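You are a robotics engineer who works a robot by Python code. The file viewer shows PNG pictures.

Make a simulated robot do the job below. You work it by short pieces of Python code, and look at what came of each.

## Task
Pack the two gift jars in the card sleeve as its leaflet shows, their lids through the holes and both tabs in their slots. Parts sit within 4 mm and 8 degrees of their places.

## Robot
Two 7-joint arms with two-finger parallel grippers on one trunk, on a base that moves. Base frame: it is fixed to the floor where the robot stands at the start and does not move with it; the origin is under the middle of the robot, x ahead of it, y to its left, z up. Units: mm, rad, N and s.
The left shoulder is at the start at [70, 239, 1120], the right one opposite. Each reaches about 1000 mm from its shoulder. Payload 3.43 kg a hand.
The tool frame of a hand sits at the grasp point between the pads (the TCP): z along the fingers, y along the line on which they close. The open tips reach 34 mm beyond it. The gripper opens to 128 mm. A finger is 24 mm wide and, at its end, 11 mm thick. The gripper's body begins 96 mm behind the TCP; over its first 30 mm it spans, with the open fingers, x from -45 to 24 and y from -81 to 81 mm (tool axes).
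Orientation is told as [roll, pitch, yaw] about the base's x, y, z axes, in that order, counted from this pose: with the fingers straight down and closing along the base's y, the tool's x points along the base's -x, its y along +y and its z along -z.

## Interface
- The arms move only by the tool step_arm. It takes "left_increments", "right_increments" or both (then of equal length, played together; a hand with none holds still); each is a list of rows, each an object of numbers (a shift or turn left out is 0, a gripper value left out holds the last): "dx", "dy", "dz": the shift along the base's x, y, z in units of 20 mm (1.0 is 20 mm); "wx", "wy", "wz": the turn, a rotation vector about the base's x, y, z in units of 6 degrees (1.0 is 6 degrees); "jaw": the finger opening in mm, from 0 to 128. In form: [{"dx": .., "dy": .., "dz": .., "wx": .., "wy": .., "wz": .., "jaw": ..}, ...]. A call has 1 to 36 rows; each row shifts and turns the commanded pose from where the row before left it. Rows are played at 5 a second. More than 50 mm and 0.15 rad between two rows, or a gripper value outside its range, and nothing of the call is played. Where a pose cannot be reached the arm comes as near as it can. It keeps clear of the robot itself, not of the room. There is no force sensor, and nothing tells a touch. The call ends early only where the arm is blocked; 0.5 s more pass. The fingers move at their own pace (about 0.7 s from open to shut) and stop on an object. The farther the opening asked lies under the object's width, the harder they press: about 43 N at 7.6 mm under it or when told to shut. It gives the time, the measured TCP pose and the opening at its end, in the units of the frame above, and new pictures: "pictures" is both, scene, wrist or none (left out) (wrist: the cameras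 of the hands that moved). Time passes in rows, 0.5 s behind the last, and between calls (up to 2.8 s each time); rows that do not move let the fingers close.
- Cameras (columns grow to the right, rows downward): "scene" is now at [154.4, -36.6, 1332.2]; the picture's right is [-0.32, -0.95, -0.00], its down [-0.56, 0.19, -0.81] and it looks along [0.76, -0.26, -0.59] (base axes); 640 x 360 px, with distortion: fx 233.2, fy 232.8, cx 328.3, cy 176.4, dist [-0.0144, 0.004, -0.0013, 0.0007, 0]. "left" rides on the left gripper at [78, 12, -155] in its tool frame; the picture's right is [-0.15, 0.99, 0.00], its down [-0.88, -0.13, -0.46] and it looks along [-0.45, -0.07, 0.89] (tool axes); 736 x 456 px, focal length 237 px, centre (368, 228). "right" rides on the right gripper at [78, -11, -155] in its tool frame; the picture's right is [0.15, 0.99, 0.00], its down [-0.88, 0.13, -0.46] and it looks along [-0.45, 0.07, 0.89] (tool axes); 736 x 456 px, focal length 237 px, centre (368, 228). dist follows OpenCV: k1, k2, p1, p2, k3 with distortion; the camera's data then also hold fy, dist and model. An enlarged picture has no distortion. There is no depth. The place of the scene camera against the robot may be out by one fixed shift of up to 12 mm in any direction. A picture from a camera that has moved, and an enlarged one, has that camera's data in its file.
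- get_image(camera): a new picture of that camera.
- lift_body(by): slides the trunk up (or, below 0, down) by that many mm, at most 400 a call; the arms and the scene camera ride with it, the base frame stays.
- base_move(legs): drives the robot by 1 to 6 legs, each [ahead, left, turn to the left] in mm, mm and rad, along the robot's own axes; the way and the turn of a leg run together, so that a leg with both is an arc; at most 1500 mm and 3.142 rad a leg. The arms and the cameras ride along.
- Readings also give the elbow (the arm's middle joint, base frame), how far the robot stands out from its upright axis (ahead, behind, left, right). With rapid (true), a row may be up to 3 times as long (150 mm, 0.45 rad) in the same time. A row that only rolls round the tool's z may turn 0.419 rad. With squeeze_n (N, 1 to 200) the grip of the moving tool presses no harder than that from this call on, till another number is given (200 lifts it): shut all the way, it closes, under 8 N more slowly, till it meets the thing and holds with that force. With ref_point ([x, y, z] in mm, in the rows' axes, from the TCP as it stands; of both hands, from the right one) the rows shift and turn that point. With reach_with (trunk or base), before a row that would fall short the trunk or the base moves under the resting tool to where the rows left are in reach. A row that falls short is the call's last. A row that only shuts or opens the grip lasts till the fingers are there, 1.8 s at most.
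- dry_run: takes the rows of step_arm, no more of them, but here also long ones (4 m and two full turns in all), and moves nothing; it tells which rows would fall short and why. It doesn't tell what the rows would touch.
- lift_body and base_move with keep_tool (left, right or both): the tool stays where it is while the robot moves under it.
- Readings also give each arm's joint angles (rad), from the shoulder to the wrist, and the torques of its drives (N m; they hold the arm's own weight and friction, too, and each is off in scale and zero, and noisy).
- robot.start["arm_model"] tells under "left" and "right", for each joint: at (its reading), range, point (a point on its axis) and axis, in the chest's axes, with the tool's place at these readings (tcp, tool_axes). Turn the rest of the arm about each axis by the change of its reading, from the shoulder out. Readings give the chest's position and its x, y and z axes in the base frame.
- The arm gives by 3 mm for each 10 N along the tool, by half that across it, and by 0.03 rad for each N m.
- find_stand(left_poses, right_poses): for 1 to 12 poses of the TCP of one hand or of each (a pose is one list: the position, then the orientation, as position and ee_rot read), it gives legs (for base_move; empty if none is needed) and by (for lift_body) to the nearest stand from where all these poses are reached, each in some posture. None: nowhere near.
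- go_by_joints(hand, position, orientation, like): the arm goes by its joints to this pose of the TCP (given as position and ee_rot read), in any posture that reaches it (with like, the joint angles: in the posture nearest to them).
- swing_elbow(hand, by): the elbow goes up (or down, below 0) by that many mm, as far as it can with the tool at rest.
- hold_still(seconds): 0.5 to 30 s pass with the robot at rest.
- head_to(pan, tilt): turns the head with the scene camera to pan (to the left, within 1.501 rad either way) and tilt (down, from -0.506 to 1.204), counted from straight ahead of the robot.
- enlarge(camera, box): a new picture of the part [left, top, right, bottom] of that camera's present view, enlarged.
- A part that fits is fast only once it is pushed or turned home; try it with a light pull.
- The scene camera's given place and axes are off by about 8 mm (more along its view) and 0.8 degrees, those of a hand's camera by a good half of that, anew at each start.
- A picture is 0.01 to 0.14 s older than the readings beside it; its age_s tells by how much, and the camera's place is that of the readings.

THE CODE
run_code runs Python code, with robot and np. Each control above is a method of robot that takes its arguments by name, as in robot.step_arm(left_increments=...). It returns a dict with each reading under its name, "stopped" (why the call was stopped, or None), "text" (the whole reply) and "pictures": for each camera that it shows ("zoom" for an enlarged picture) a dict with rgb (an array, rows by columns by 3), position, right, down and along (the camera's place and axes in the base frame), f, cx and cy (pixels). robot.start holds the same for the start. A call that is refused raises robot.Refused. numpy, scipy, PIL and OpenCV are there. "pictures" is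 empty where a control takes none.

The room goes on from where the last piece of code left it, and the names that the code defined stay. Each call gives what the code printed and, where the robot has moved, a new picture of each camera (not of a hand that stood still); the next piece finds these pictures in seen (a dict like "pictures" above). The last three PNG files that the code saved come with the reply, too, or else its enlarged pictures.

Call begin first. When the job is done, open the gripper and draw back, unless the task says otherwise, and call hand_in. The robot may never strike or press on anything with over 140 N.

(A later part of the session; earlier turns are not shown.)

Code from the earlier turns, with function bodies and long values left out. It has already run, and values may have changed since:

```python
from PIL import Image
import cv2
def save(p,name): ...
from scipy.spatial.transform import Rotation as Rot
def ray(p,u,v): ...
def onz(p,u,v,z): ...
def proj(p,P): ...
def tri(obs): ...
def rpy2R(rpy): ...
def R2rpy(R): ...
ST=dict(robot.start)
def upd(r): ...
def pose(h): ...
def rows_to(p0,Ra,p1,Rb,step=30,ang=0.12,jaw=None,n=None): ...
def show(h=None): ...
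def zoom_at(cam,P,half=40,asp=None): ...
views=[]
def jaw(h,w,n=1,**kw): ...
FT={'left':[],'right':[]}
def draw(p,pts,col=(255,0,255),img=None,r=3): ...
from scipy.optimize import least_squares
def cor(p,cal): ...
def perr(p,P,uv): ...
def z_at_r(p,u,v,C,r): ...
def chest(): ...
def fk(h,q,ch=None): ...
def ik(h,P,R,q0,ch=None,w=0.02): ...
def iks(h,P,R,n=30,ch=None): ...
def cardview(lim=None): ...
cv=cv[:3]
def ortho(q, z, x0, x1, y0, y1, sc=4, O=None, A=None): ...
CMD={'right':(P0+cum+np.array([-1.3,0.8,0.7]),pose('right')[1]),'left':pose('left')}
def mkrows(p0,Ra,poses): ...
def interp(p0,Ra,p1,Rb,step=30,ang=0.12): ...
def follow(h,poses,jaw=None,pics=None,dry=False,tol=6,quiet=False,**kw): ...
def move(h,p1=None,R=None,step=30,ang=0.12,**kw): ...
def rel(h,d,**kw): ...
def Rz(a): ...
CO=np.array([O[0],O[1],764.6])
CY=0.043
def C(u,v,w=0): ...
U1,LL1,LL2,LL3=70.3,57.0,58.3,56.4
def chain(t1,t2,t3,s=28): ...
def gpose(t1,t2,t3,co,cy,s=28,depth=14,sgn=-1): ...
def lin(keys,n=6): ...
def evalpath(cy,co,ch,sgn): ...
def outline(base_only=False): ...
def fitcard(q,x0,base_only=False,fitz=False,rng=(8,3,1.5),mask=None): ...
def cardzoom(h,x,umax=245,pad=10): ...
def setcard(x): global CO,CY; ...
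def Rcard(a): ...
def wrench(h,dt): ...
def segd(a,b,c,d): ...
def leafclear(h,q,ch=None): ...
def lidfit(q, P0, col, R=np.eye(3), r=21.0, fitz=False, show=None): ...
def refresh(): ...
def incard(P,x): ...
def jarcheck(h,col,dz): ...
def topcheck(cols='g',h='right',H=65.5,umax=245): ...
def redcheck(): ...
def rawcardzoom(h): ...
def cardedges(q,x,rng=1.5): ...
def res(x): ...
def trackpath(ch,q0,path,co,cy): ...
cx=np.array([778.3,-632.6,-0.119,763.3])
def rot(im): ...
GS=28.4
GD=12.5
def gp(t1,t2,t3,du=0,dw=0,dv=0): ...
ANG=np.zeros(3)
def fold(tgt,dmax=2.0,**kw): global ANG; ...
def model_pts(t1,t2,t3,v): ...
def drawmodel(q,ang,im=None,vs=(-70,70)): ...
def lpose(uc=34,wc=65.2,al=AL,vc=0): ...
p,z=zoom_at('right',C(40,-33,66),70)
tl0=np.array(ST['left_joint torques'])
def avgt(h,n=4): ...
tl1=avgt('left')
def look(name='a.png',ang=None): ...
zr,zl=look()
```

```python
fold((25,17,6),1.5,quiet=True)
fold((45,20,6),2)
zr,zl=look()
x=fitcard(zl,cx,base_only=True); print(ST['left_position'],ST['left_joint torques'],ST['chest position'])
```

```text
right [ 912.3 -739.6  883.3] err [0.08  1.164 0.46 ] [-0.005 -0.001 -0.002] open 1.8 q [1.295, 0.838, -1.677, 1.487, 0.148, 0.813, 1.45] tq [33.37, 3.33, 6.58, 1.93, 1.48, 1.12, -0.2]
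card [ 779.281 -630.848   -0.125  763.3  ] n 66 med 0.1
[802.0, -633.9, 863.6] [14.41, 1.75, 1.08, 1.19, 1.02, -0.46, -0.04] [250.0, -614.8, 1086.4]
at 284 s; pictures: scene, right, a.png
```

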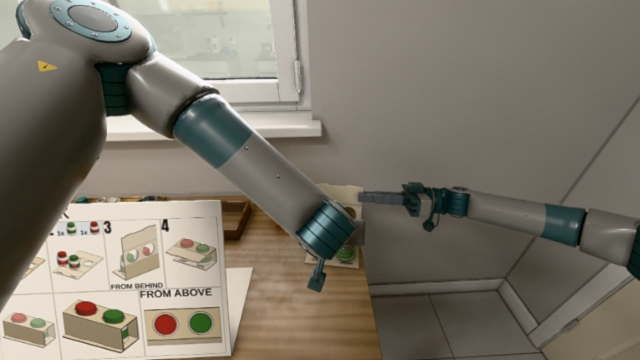

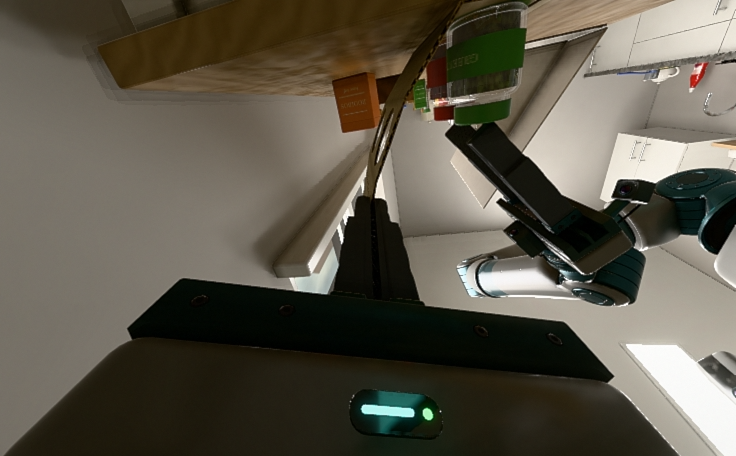

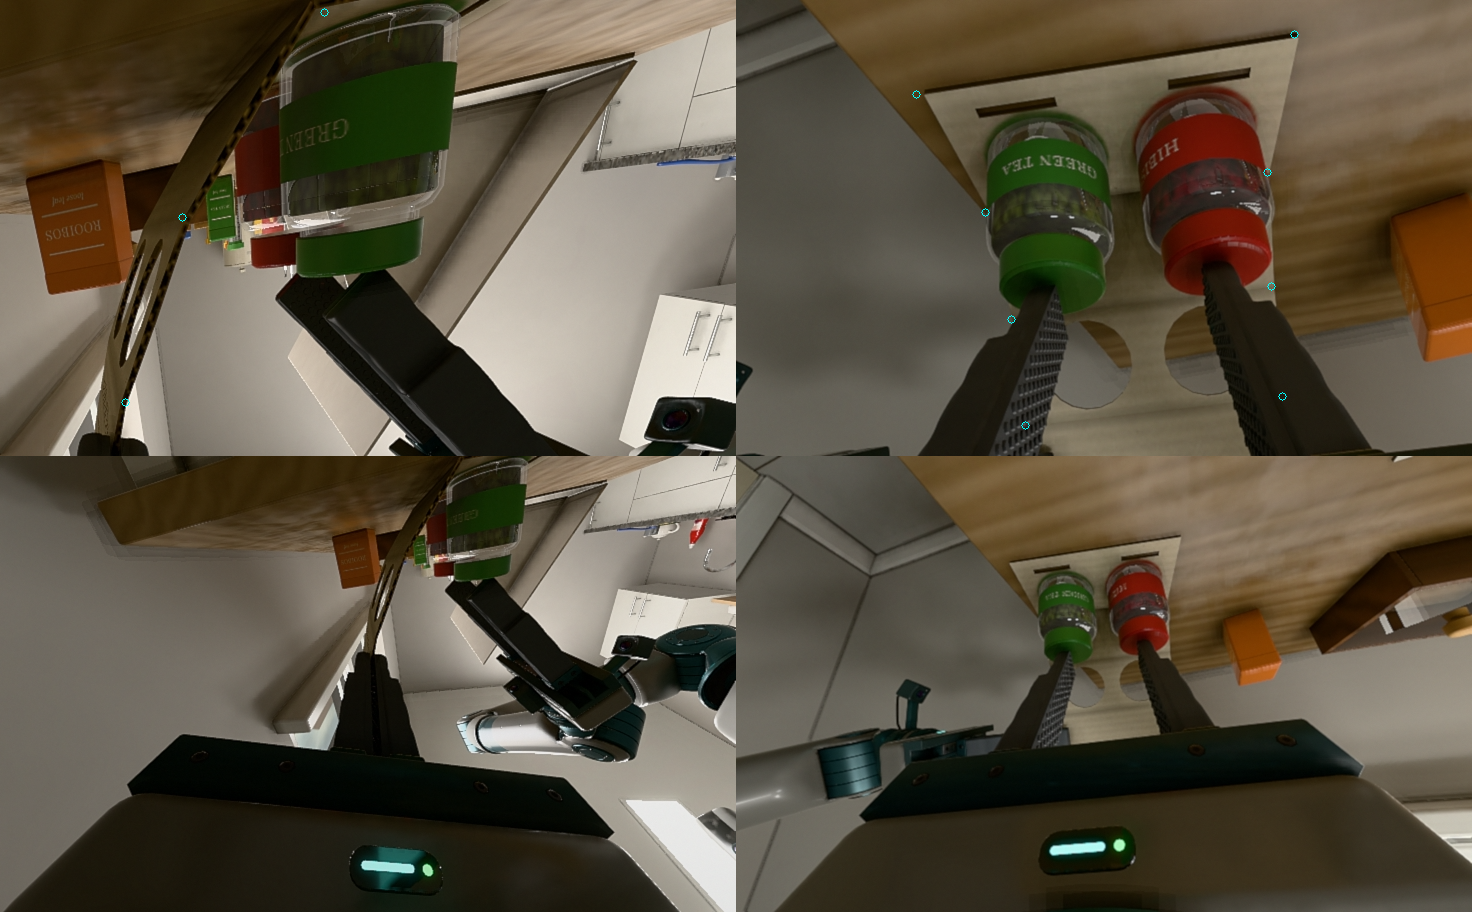

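```python
fold((58,24,6),2,quiet=True); print(ST['left_position'],ST['left_joint torques'],ST['chest position'])
fold((72,25,6),2)
zr,zl=look()
x=fitcard(zl,cx,base_only=True); print(ST['left_position'],ST['left_joint torques'],ST['chest position'])
```

```text
[802.0, -633.9, 863.6] [14.45, 2.59, 1.79, -0.22, 1.0, -0.51, -0.02] [249.8, -614.7, 1086.5]
right [ 844.  -730.4  902.8] err [ 1.314  2.05  -0.563] [-0.003  0.001  0.001] open 1.8 q [1.183, 0.96, -1.517, 1.77, 0.01, 0.646, 0.991] tq [28.06, 6.12, 6.48, 3.2, 0.9, 1.17, -0.22]
card [ 779.384 -630.92    -0.126  763.3  ] n 66 med 0.08
[802.1, -633.9, 863.6] [15.07, 1.6, 1.31, 0.04, 1.14, -0.46, -0.05] [249.9, -614.4, 1086.4]
at 289 s; pictures: scene, right, a.png
```

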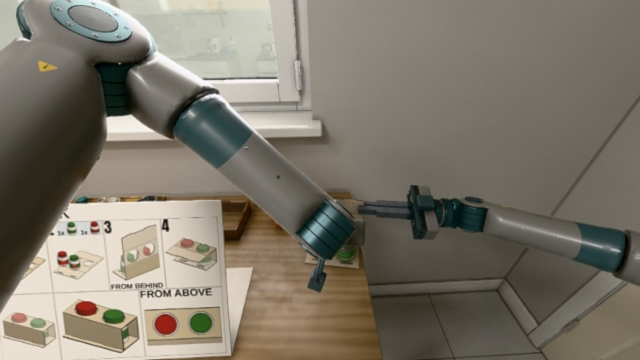

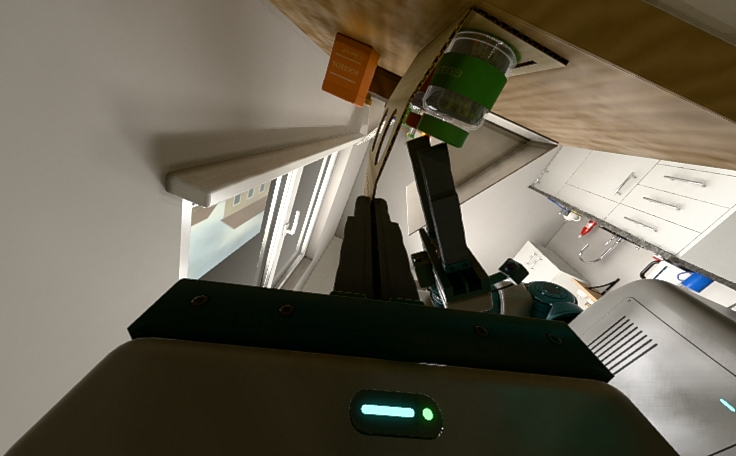

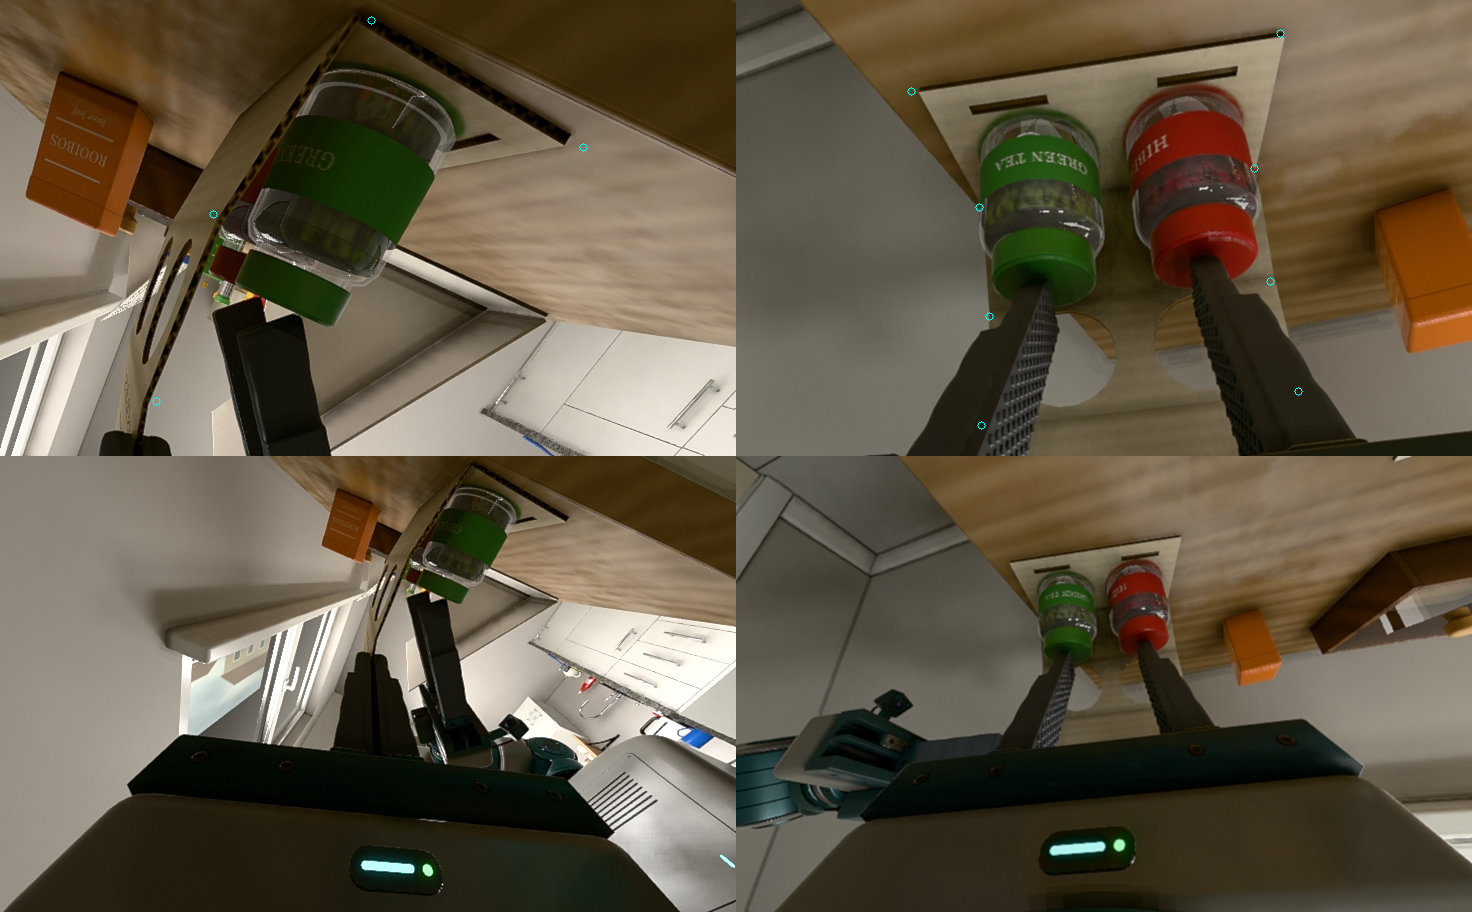

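```python
def mount(samples):
    ps=[];Ms=[]
    for p,(P,R) in samples:
        ps.append(R.T@(np.array(p['position'])-P)); Ms.append(R.T@np.stack([p['right'],p['down'],p['along']],1))
    return np.mean(ps,0),Rot.from_matrix(np.array(Ms)).mean().as_matrix(),np.std(ps,0)
MR=mount([(c_[0],c_[2]) for c_ in cv]+[(f[0],f[1]) for f in FT['right']]); print(MR)
ML=mount([(v[0],v[2]) for v in views]+[(f[0],f[1]) for f in FT['left']]); print(ML)
def onv(q,u,v,vv=-70,x=None):
    x=cx if x is None else x
    o,d=ray(q,u,v); o=incard(o,x); d=Rz(x[2]).T@d; return o+d*(vv-o[1])/d[1]
pts=np.array([onv(zr,*uv) for uv in [(566,144),(364,28),(221,224),(148,403)]]); print(pts)
d=np.diff(pts[:,[0,2]],axis=0); print(np.linalg.norm(d,axis=1),np.degrees(np.arctan2(d[:,1],d[:,0])))
print(chain(*ANG))
print(incard(pose('right')[0],cx),incard(CMD['right'][0],cx))
```

```text
(array([  77.916,  -11.429, -156.859]), array([[ 0.147, -0.881, -0.451],
       [ 0.989,  0.131,  0.066],
       [ 0.001, -0.455,  0.89 ]]), array([1.057, 1.109, 0.743]))
(array([  78.151,   10.88 , -155.633]), array([[-0.146, -0.881, -0.451],
       [ 0.989, -0.13 , -0.066],
       [ 0.   , -0.456,  0.89 ]]), array([0.643, 1.379, 0.879]))
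[[  4.784 -70.      1.278]
 [ 71.013 -70.      1.889]
 [ 84.616 -70.     55.643]
 [ 82.939 -70.    113.645]]
[66.232 55.448 58.027] [ 0.529 75.8   91.656]
(array([70.3,  0. ]), array([87.914, 54.21 ]), array([ 80.809, 112.076]), array([ 74.51 , 139.358]), array([-0.225,  0.974]))
[ 76.636 -89.233 139.5  ] [ 75.784 -91.5   140.063]
at 289 s; pictures: none, as the robot has not moved
```

```python
def sideview(q,vv=-70,u0=-70,u1=130,w0=-15,w1=150,sc=5,x=None,grid=True):
    x=cx if x is None else x
    us=u1-np.arange(int((u1-u0)*sc))/sc; us=us[::-1]; ws=w1-np.arange(int((w1-w0)*sc))/sc
    W,U=np.meshgrid(ws,us,indexing='ij'); P=np.stack([U.ravel(),np.full(U.size,vv),W.ravel()],1)@Rz(x[2]).T+[x[0],x[1],x[3]]
    uv=proj(q,P).astype(np.float32)
    im=cv2.remap(q['rgb'],uv[:,0].reshape(U.shape),uv[:,1].reshape(U.shape),cv2.INTER_CUBIC)
    im=(255*(im/255.)**0.7).astype(np.uint8)
    if grid:
        for u in range(int(np.ceil(u0/10))*10,int(u1),10):
            for w in range(int(np.ceil(w0/10))*10,int(w1),10):
                cv2.circle(im,(int((u-u0)*sc),int((w1-w)*sc)),1 if (u%50 or w%50) else 3,(0,255,255),-1)
    return im
Image.fromarray(sideview(zr,u0=-20,u1=120,sc=6)).save('a.png')
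```

```text
at 289 s; pictures: a.png
```

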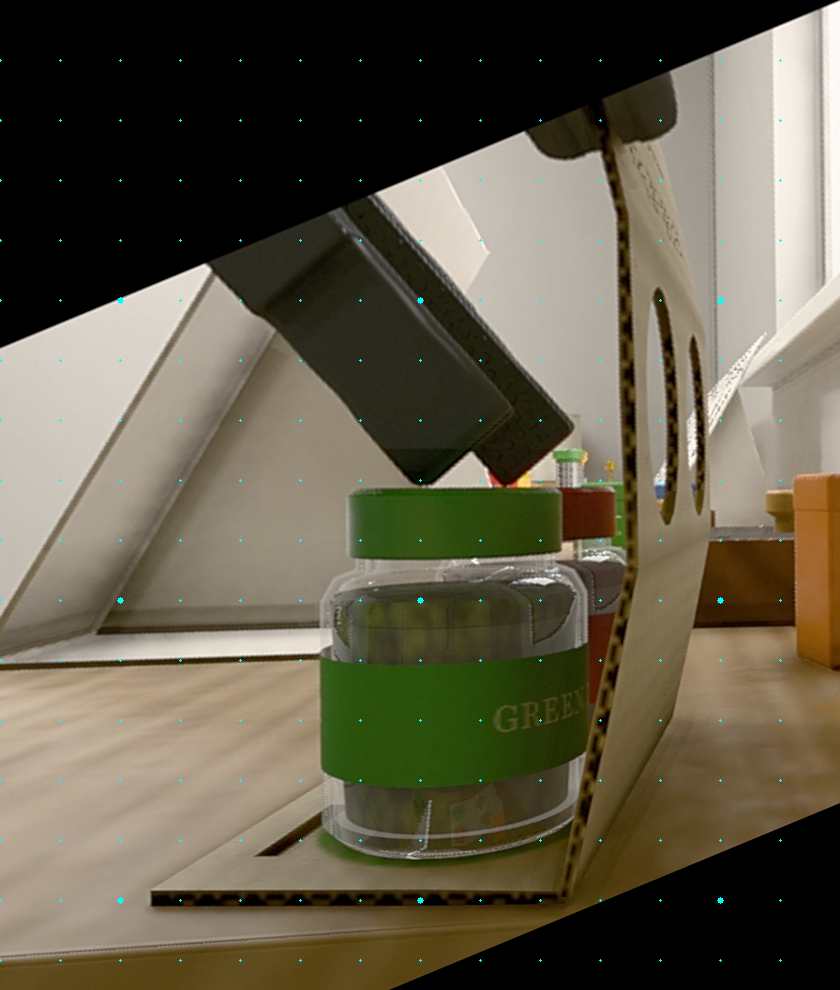

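```python
OFF=np.array([2.0,0.,-1.0])
def gp(t1,t2,t3,du=0,dw=0,dv=0):
    g,d=chain(t1,t2,t3,GS)[3:]
    P=CO+Rz(CY)@(OFF+np.array([g[0]+du,-70+GD-34+dv,g[1]+dw]))
    x=-np.array([d[0],0,d[1]]); z=np.array([0,1.,0])
    return P,Rz(CY)@np.stack([x,np.cross(z,x),z],1)
def solveang(P,R,a0):
    def f(a):
        p,r=gp(*a); return np.r_[p-P,Rot.from_matrix(r@R.T).as_rotvec()*100]
    s=least_squares(f,a0); return s.x,s.fun[:3]
def model_pts(t1,t2,t3,v):
    h1,h2,h3,e,d=chain(t1,t2,t3,LL3)
    return [C(a[0]+OFF[0],v,a[1]+OFF[2]) for a in (np.zeros(2),h1,h2,h3,e)]
ANG,e=solveang(*CMD['right'],ANG); print(ANG,e)
def side(name='b.png',**kw):
    zr,zl=look()
    im=sideview(zr,vv=-67.5,**kw)
    Image.fromarray(im).save(name); return zr,zl
fold((82,22,8),1.5,quiet=True)
fold((86,25,8),1.0)
zr,zl=side(u0=-20,u1=120,sc=6)
```

```text
[75.727 18.384  8.889] [-0.  0. -0.]
right [ 809.1 -725.1  899.1] err [0.342 3.293 0.672] [-0.001  0.001 -0.001] open 1.8 q [1.086, 1.002, -1.428, 1.887, -0.061, 0.578, 0.742] tq [24.18, 7.17, 5.5, 2.77, 0.41, 0.8, -0.23]
at 292 s; pictures: scene, right, a.png, b.png
```

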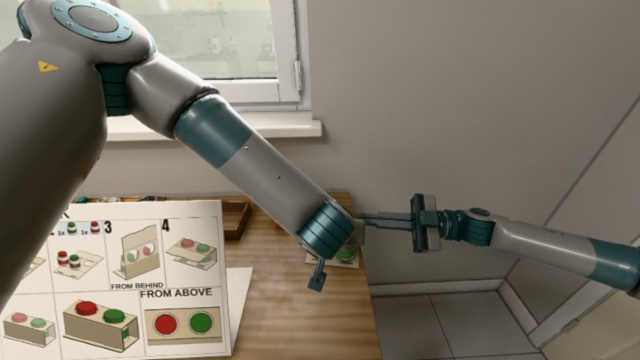

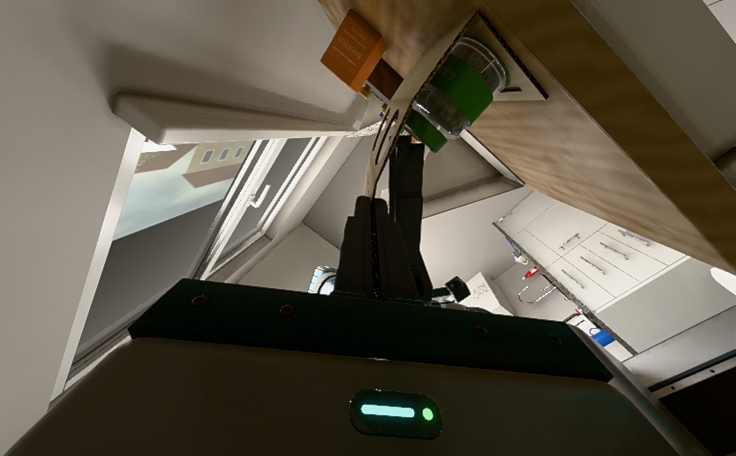

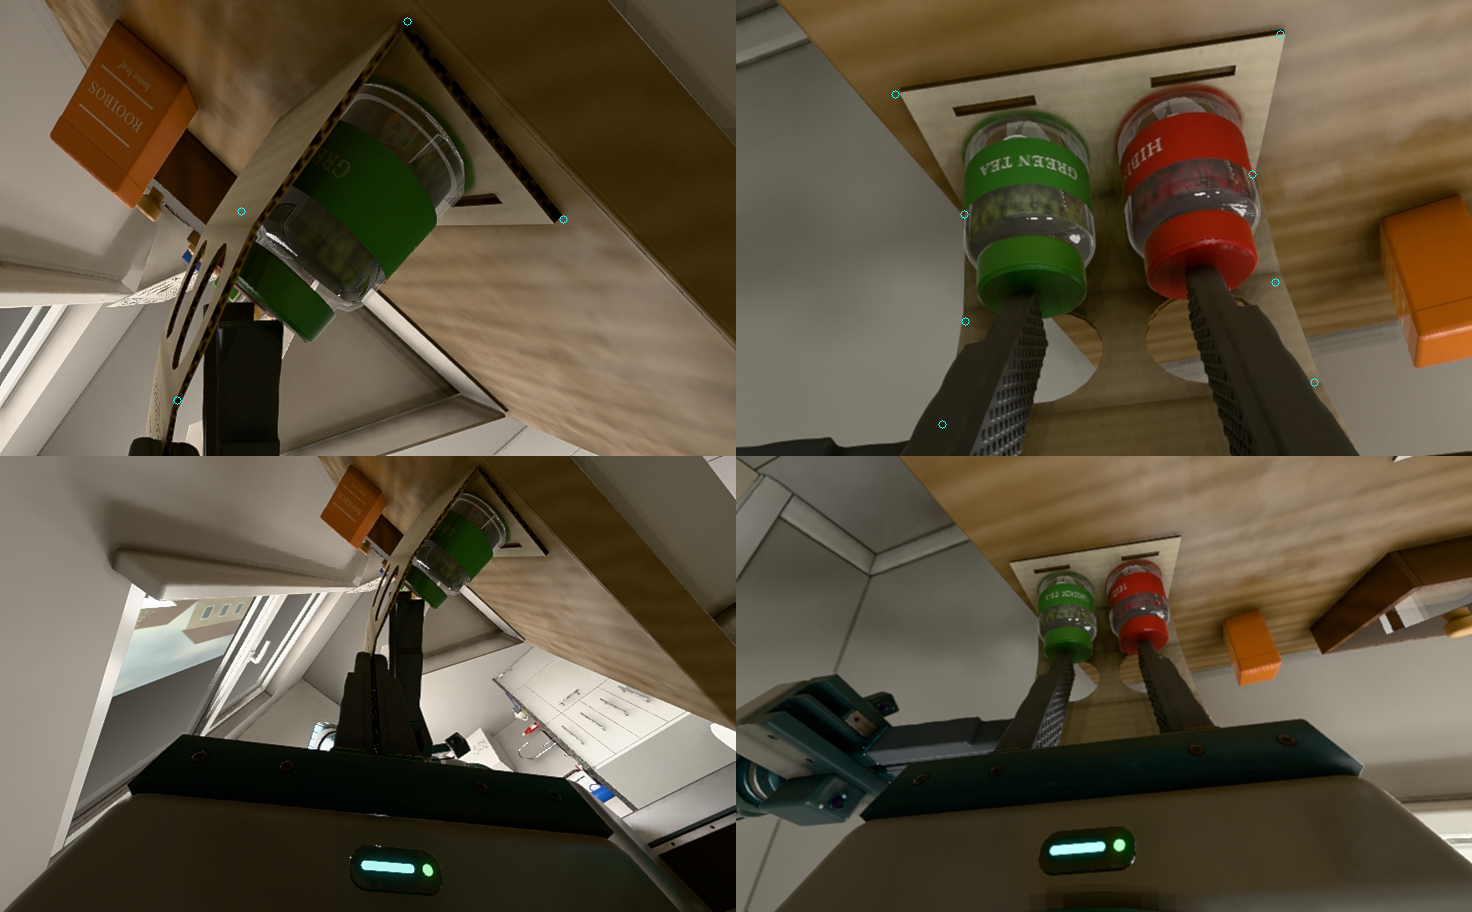

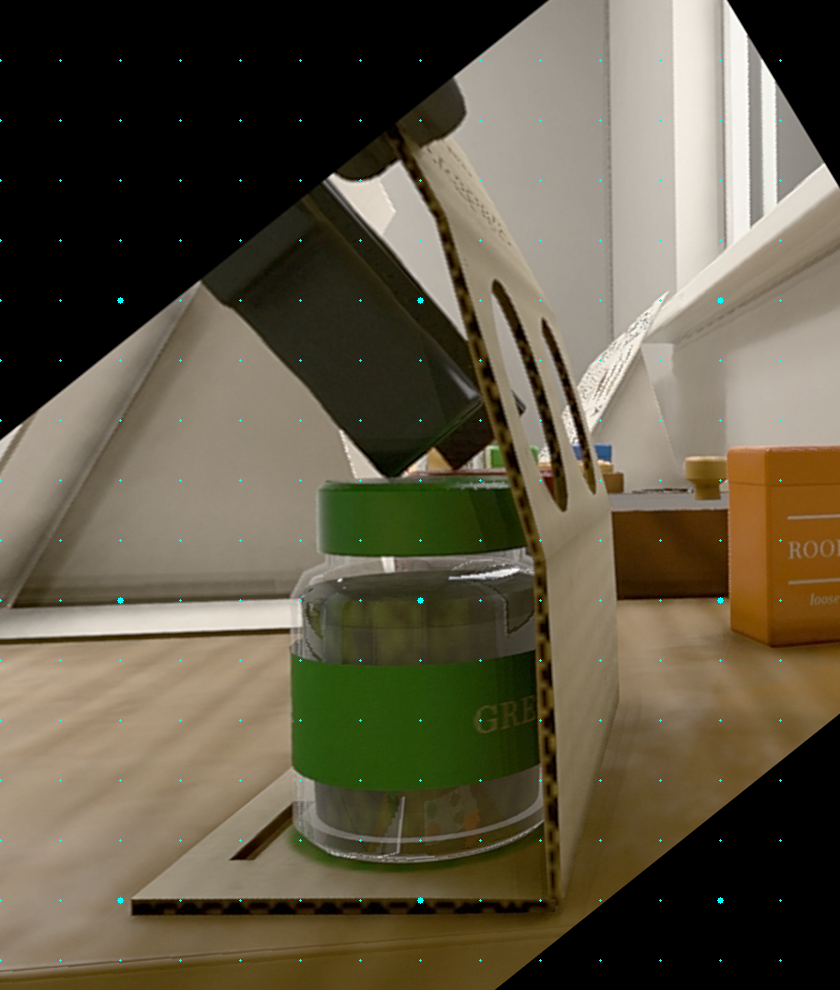

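```python
GS=27.0
ANG,e=solveang(*CMD['right'],np.array([90,15,13.])); print(ANG,e)
fold((87,31,2),1.0)
zr,zl=side(u0=-20,u1=120,sc=6)
print(ST['left_position'],ST['left_joint torques'],ST['chest position'])
```

```text
[89.787 17.998 11.215] [-0.  0.  0.]
right [ 801.3 -725.4  898. ] err [-0.307  2.138  3.92 ] [ 0.004 -0.007  0.001] open 1.9 q [1.063, 1.007, -1.415, 1.901, -0.063, 0.574, 0.71] tq [20.62, 7.44, 3.98, 2.11, -0.08, -0.21, -0.14]
[801.7, -634.1, 863.6] [17.0, 1.38, 1.07, 0.05, 1.01, -0.4, 0.03] [249.7, -616.3, 1086.7]
at 296 s; pictures: scene, right, a.png, b.png
```

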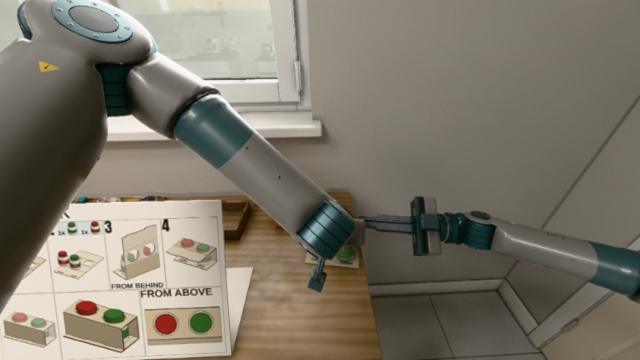

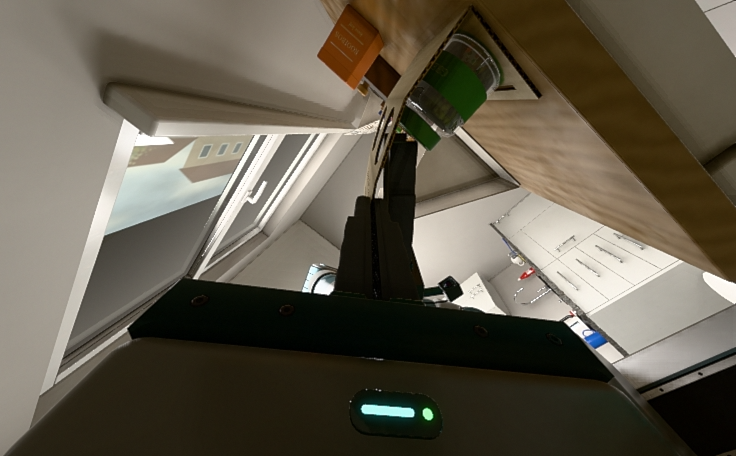

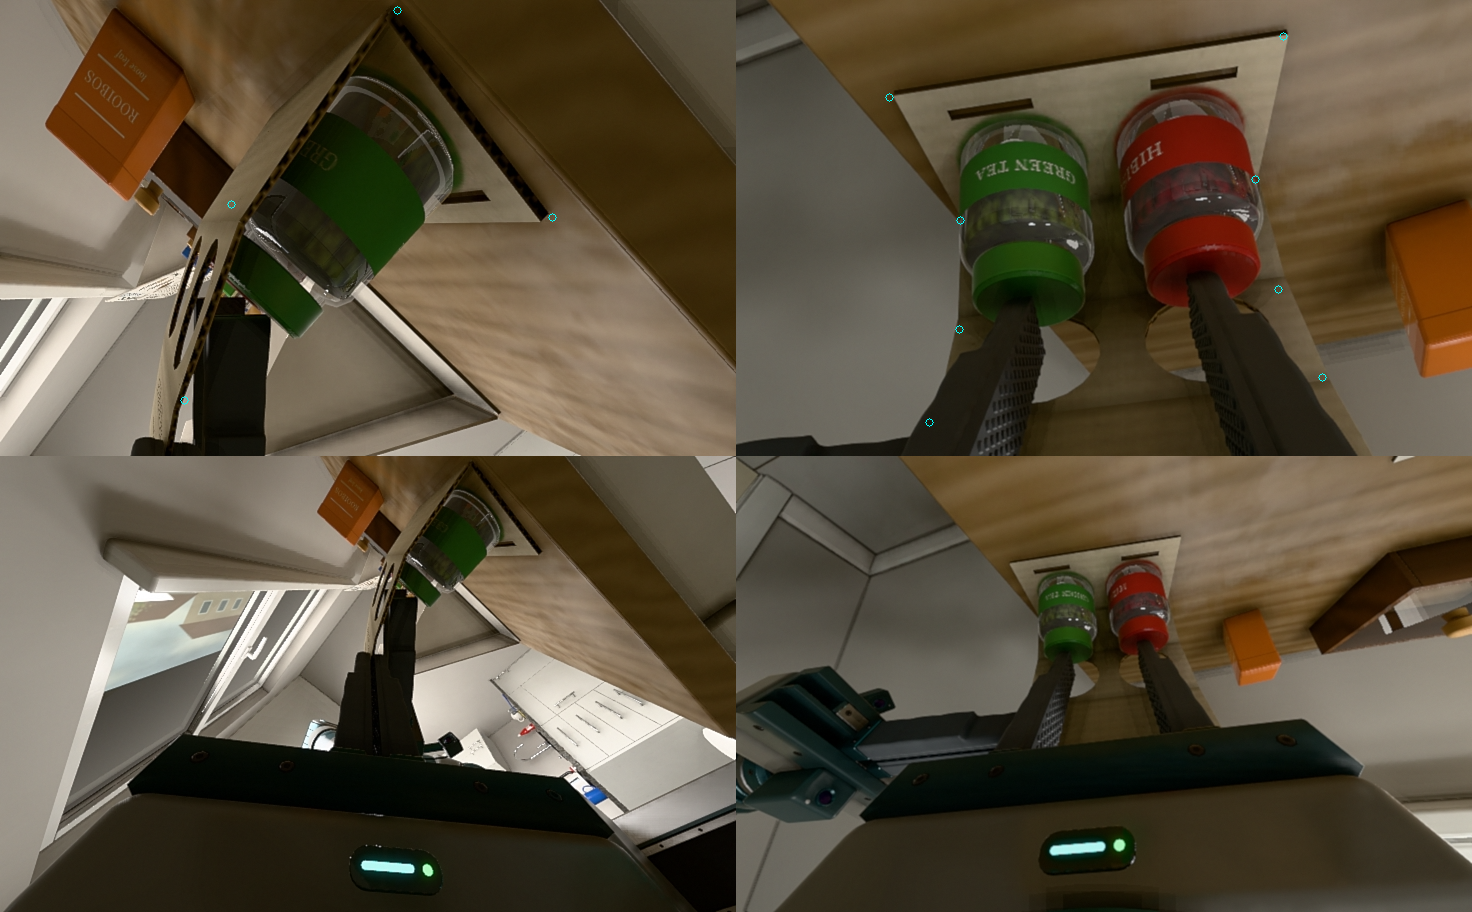

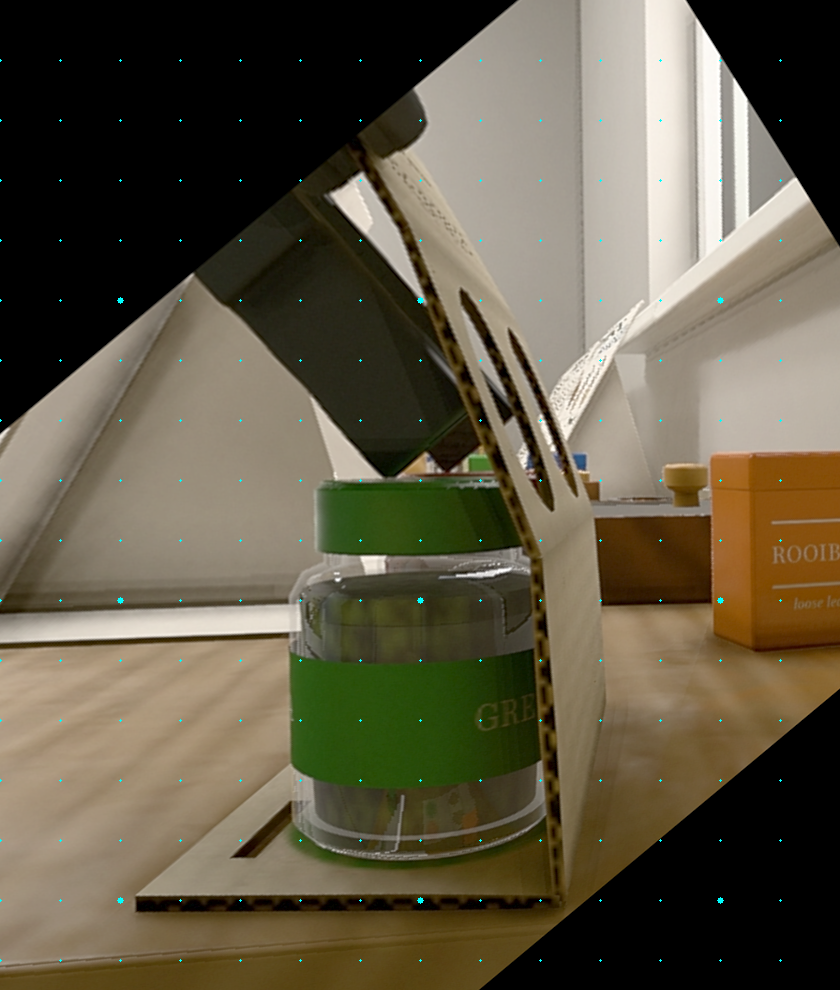

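```python
fold((82,39,1),1.0,tol=9)
zr,zl=side(u0=-20,u1=120,sc=6)
print(ST['left_position'],ST['left_joint torques'],ST['chest position'])
```

```text
right [ 802.9 -724.4  895.5] err [-0.182  3.315  3.885] [ 0.01  -0.     0.001] open 1.9 q [1.051, 1.002, -1.403, 1.892, -0.068, 0.581, 0.681] tq [21.12, 6.29, 4.22, 1.28, -0.19, -0.41, -0.14]
[801.7, -634.1, 863.6] [16.26, 2.34, 1.56, 0.18, 0.84, -0.31, 0.01] [249.7, -616.4, 1086.6]
at 298 s; pictures: scene, a.png, b.png
```

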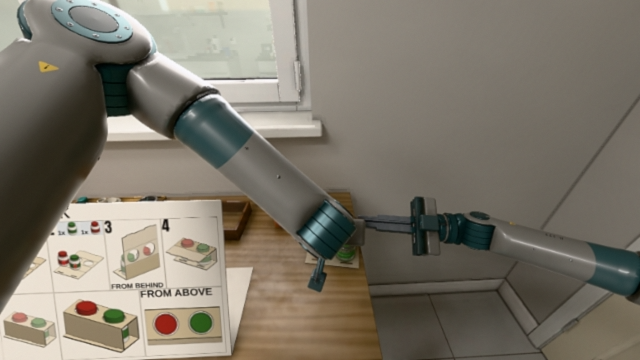

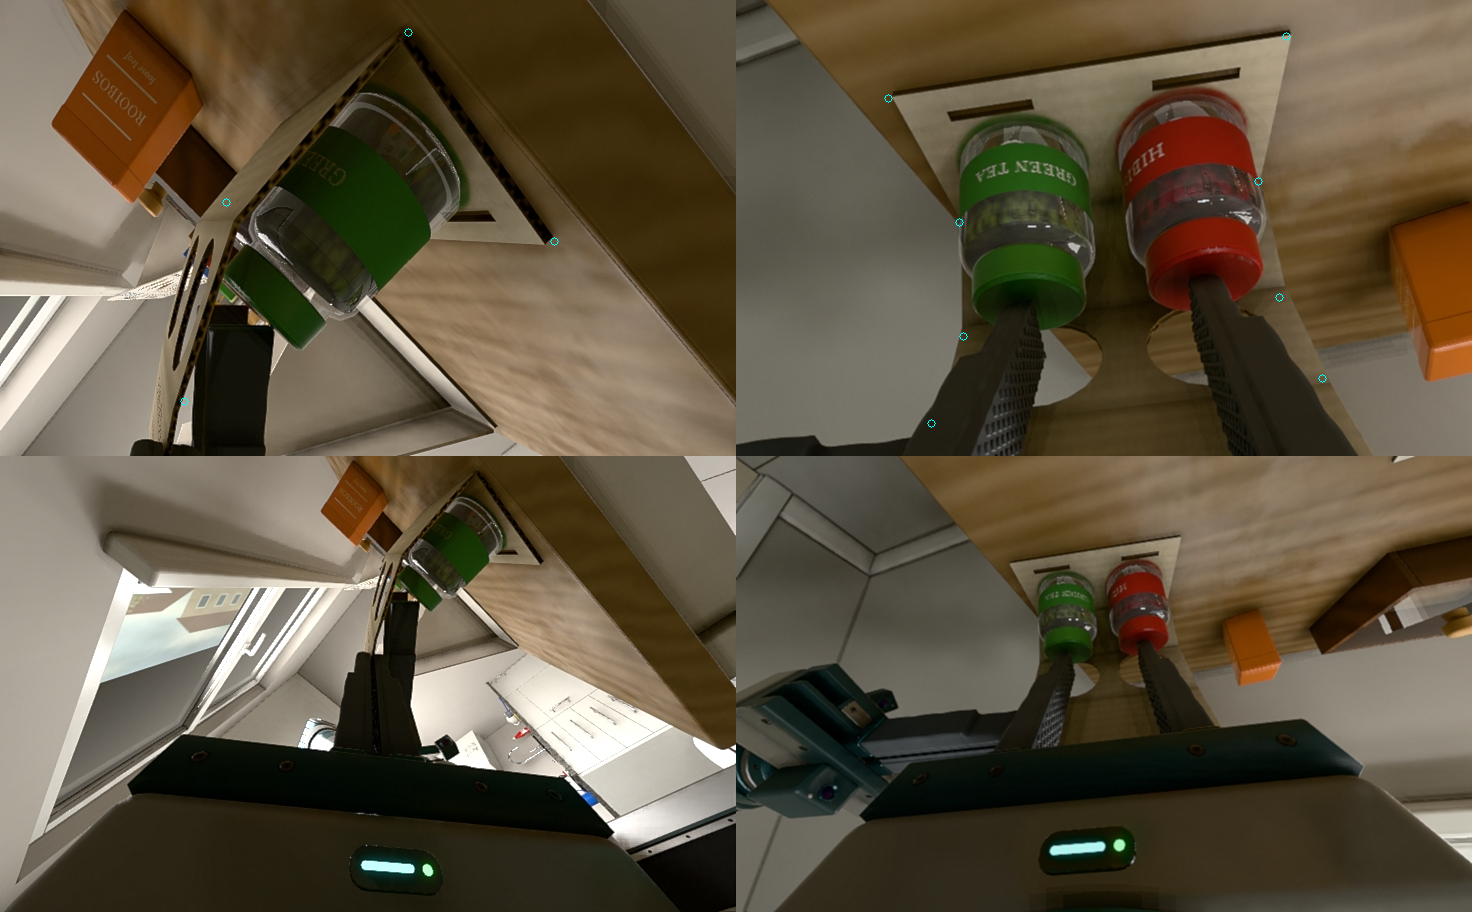

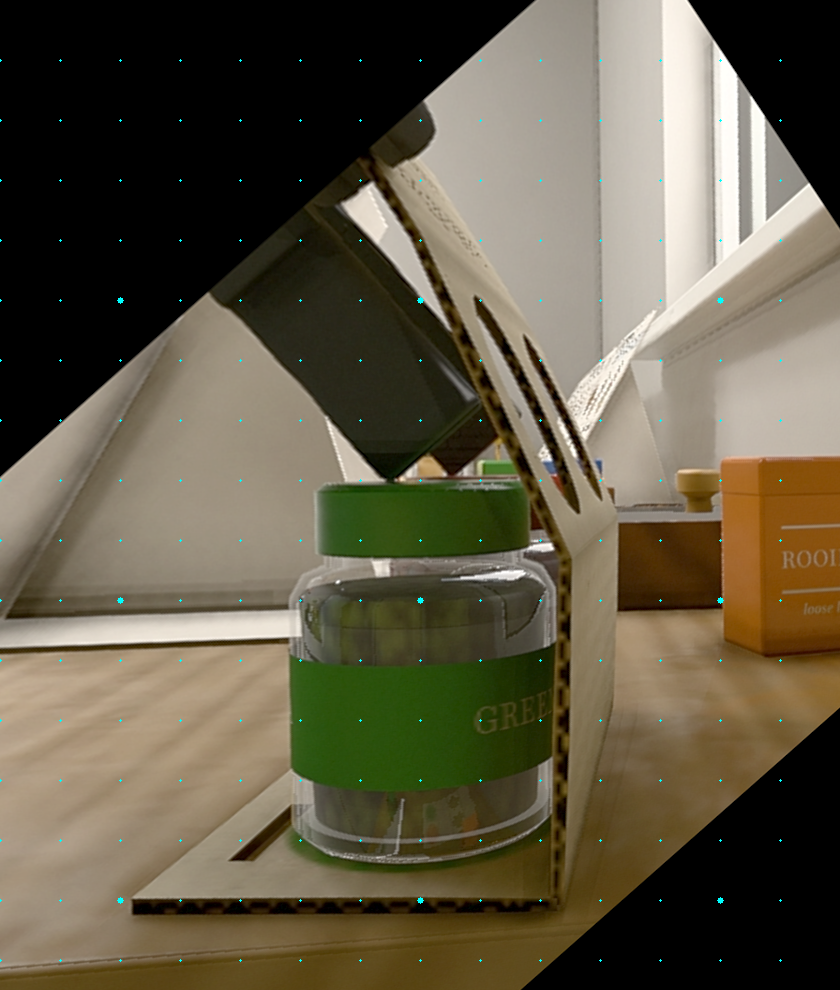

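```python
fold((80,45,-1),1.0,tol=9)
rel('left',Rz(CY)@[-1.5,0,4.0],step=1.5,tol=9)
rel('left',Rz(CY)@[-3.5,0,4.0],step=1.5,tol=9)
zr,zl=side(u0=-20,u1=120,sc=6)
print(ST['left_position'],ST['left_joint torques'],ST['right_position'],ST['right_joint torques'])
```

```text
right [ 801.2 -724.1  891.5] err [0.341 3.349 2.925] [ 0.01  -0.006  0.001] open 1.9 q [1.031, 1.002, -1.389, 1.895, -0.079, 0.579, 0.642] tq [21.09, 7.18, 4.82, 0.07, -0.26, -0.16, -0.06]
left [ 801.8 -634.1  863.8] err [-0.131  0.822  0.74 ] [-0.002 -0.006 -0.002] open 54.6 q [2.019, 0.101, -2.161, 2.21, -2.222, 1.204, -0.934] tq [19.45, 2.23, 3.06, 0.14, 0.47, 0.16, -0.11]
left [ 797.6 -634.   866.3] err [-0.855  0.506 -0.76 ] [-0.002  0.001 -0.001] open 55.0 q [2.025, 0.105, -2.157, 2.218, -2.21, 1.206, -0.934] tq [22.94, 2.93, 5.12, -0.1, -0.09, 0.54, -0.06]
[797.7, -634.0, 866.4] [22.59, 2.59, 5.17, -0.84, -0.24, 0.5, -0.07] [801.0, -727.4, 891.6] [23.02, 6.31, 4.4, 3.09, -0.02, -0.16, -0.03]
at 302 s; pictures: scene, right, a.png, b.png
```

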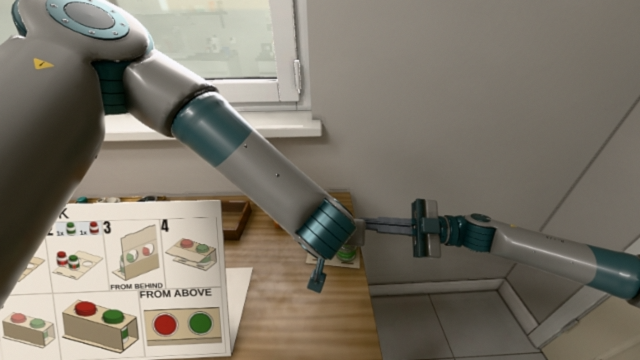

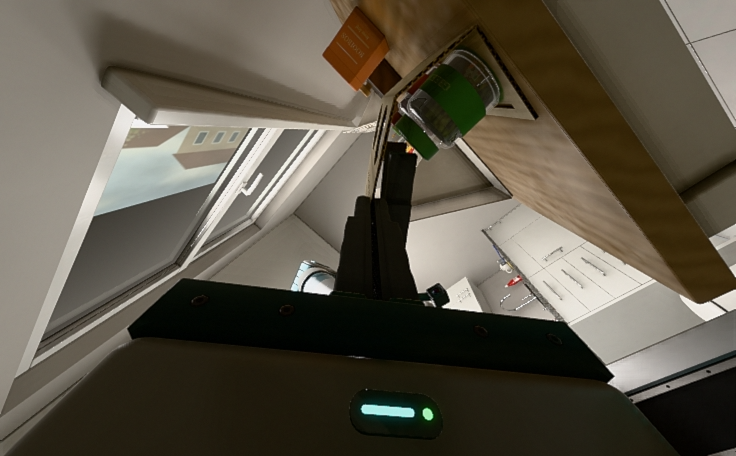

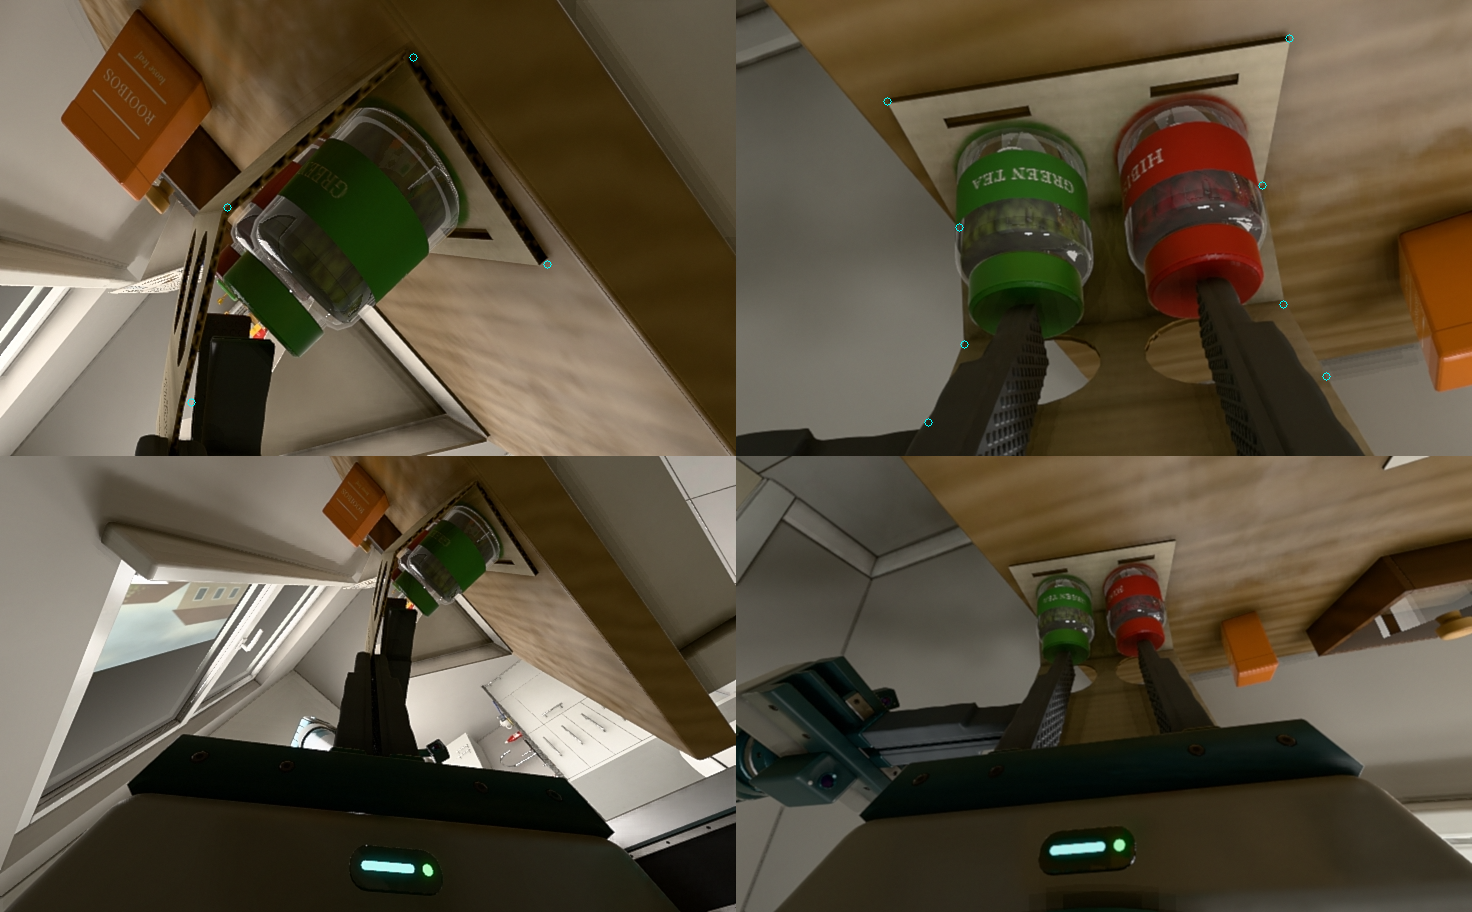

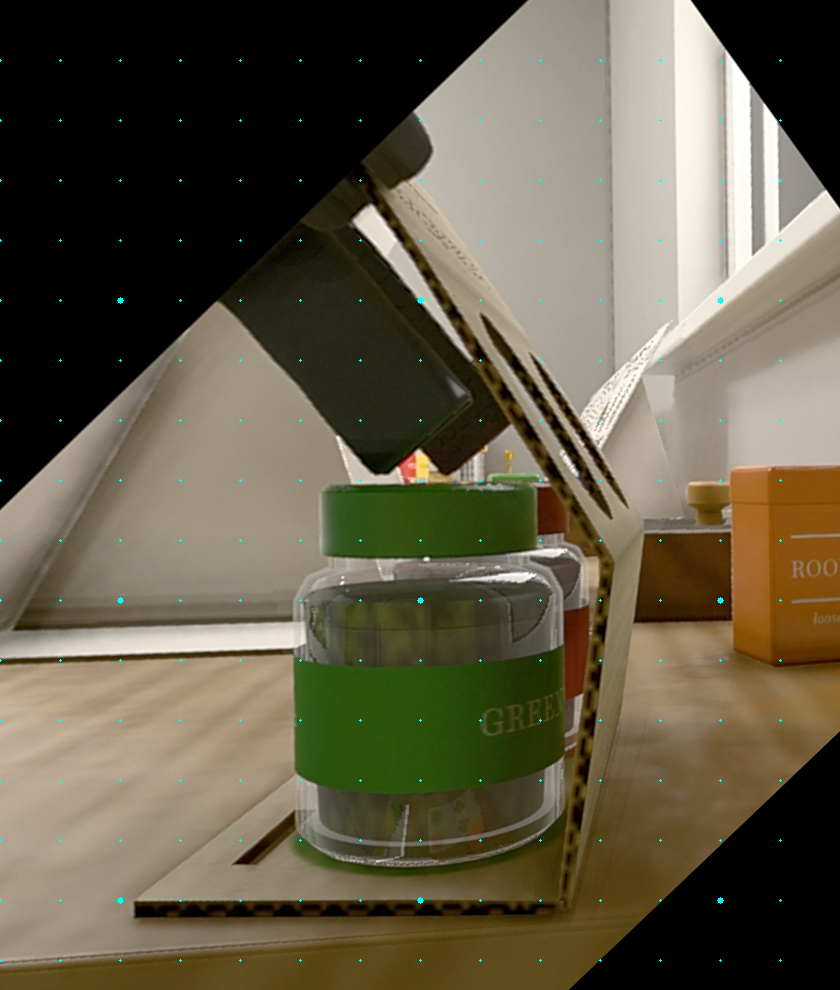

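```python
rel('left',Rz(CY)@[-30,0,12],step=10,quiet=True)
move('left',*lpose(-75,100),step=20,jaw=110)
fold((84,52,-1),1.0,tol=9,quiet=True)
fold((87,62,0),1.0,tol=9)
zr,zl=side(u0=-50,u1=100,w1=130,sc=6)
```

```text
left [ 689.1 -621.4  895.6] err [-2.158  0.793 -1.459] [0.001 0.003 0.003] open 110.5 q [2.094, 0.026, -2.042, 2.494, -2.121, 1.391, -0.677] tq [18.67, 2.38, 4.14, -0.45, -0.36, 0.74, -0.06]
right [ 769.8 -723.5  864.2] err [0.211 0.21  1.045] [ 0.007 -0.001  0.002] open 1.9 q [0.852, 1.012, -1.258, 1.948, -0.201, 0.564, 0.241] tq [22.55, 7.21, 4.71, 5.53, 0.19, -0.16, -0.02]
at 310 s; pictures: scene, right, left, a.png, b.png
```

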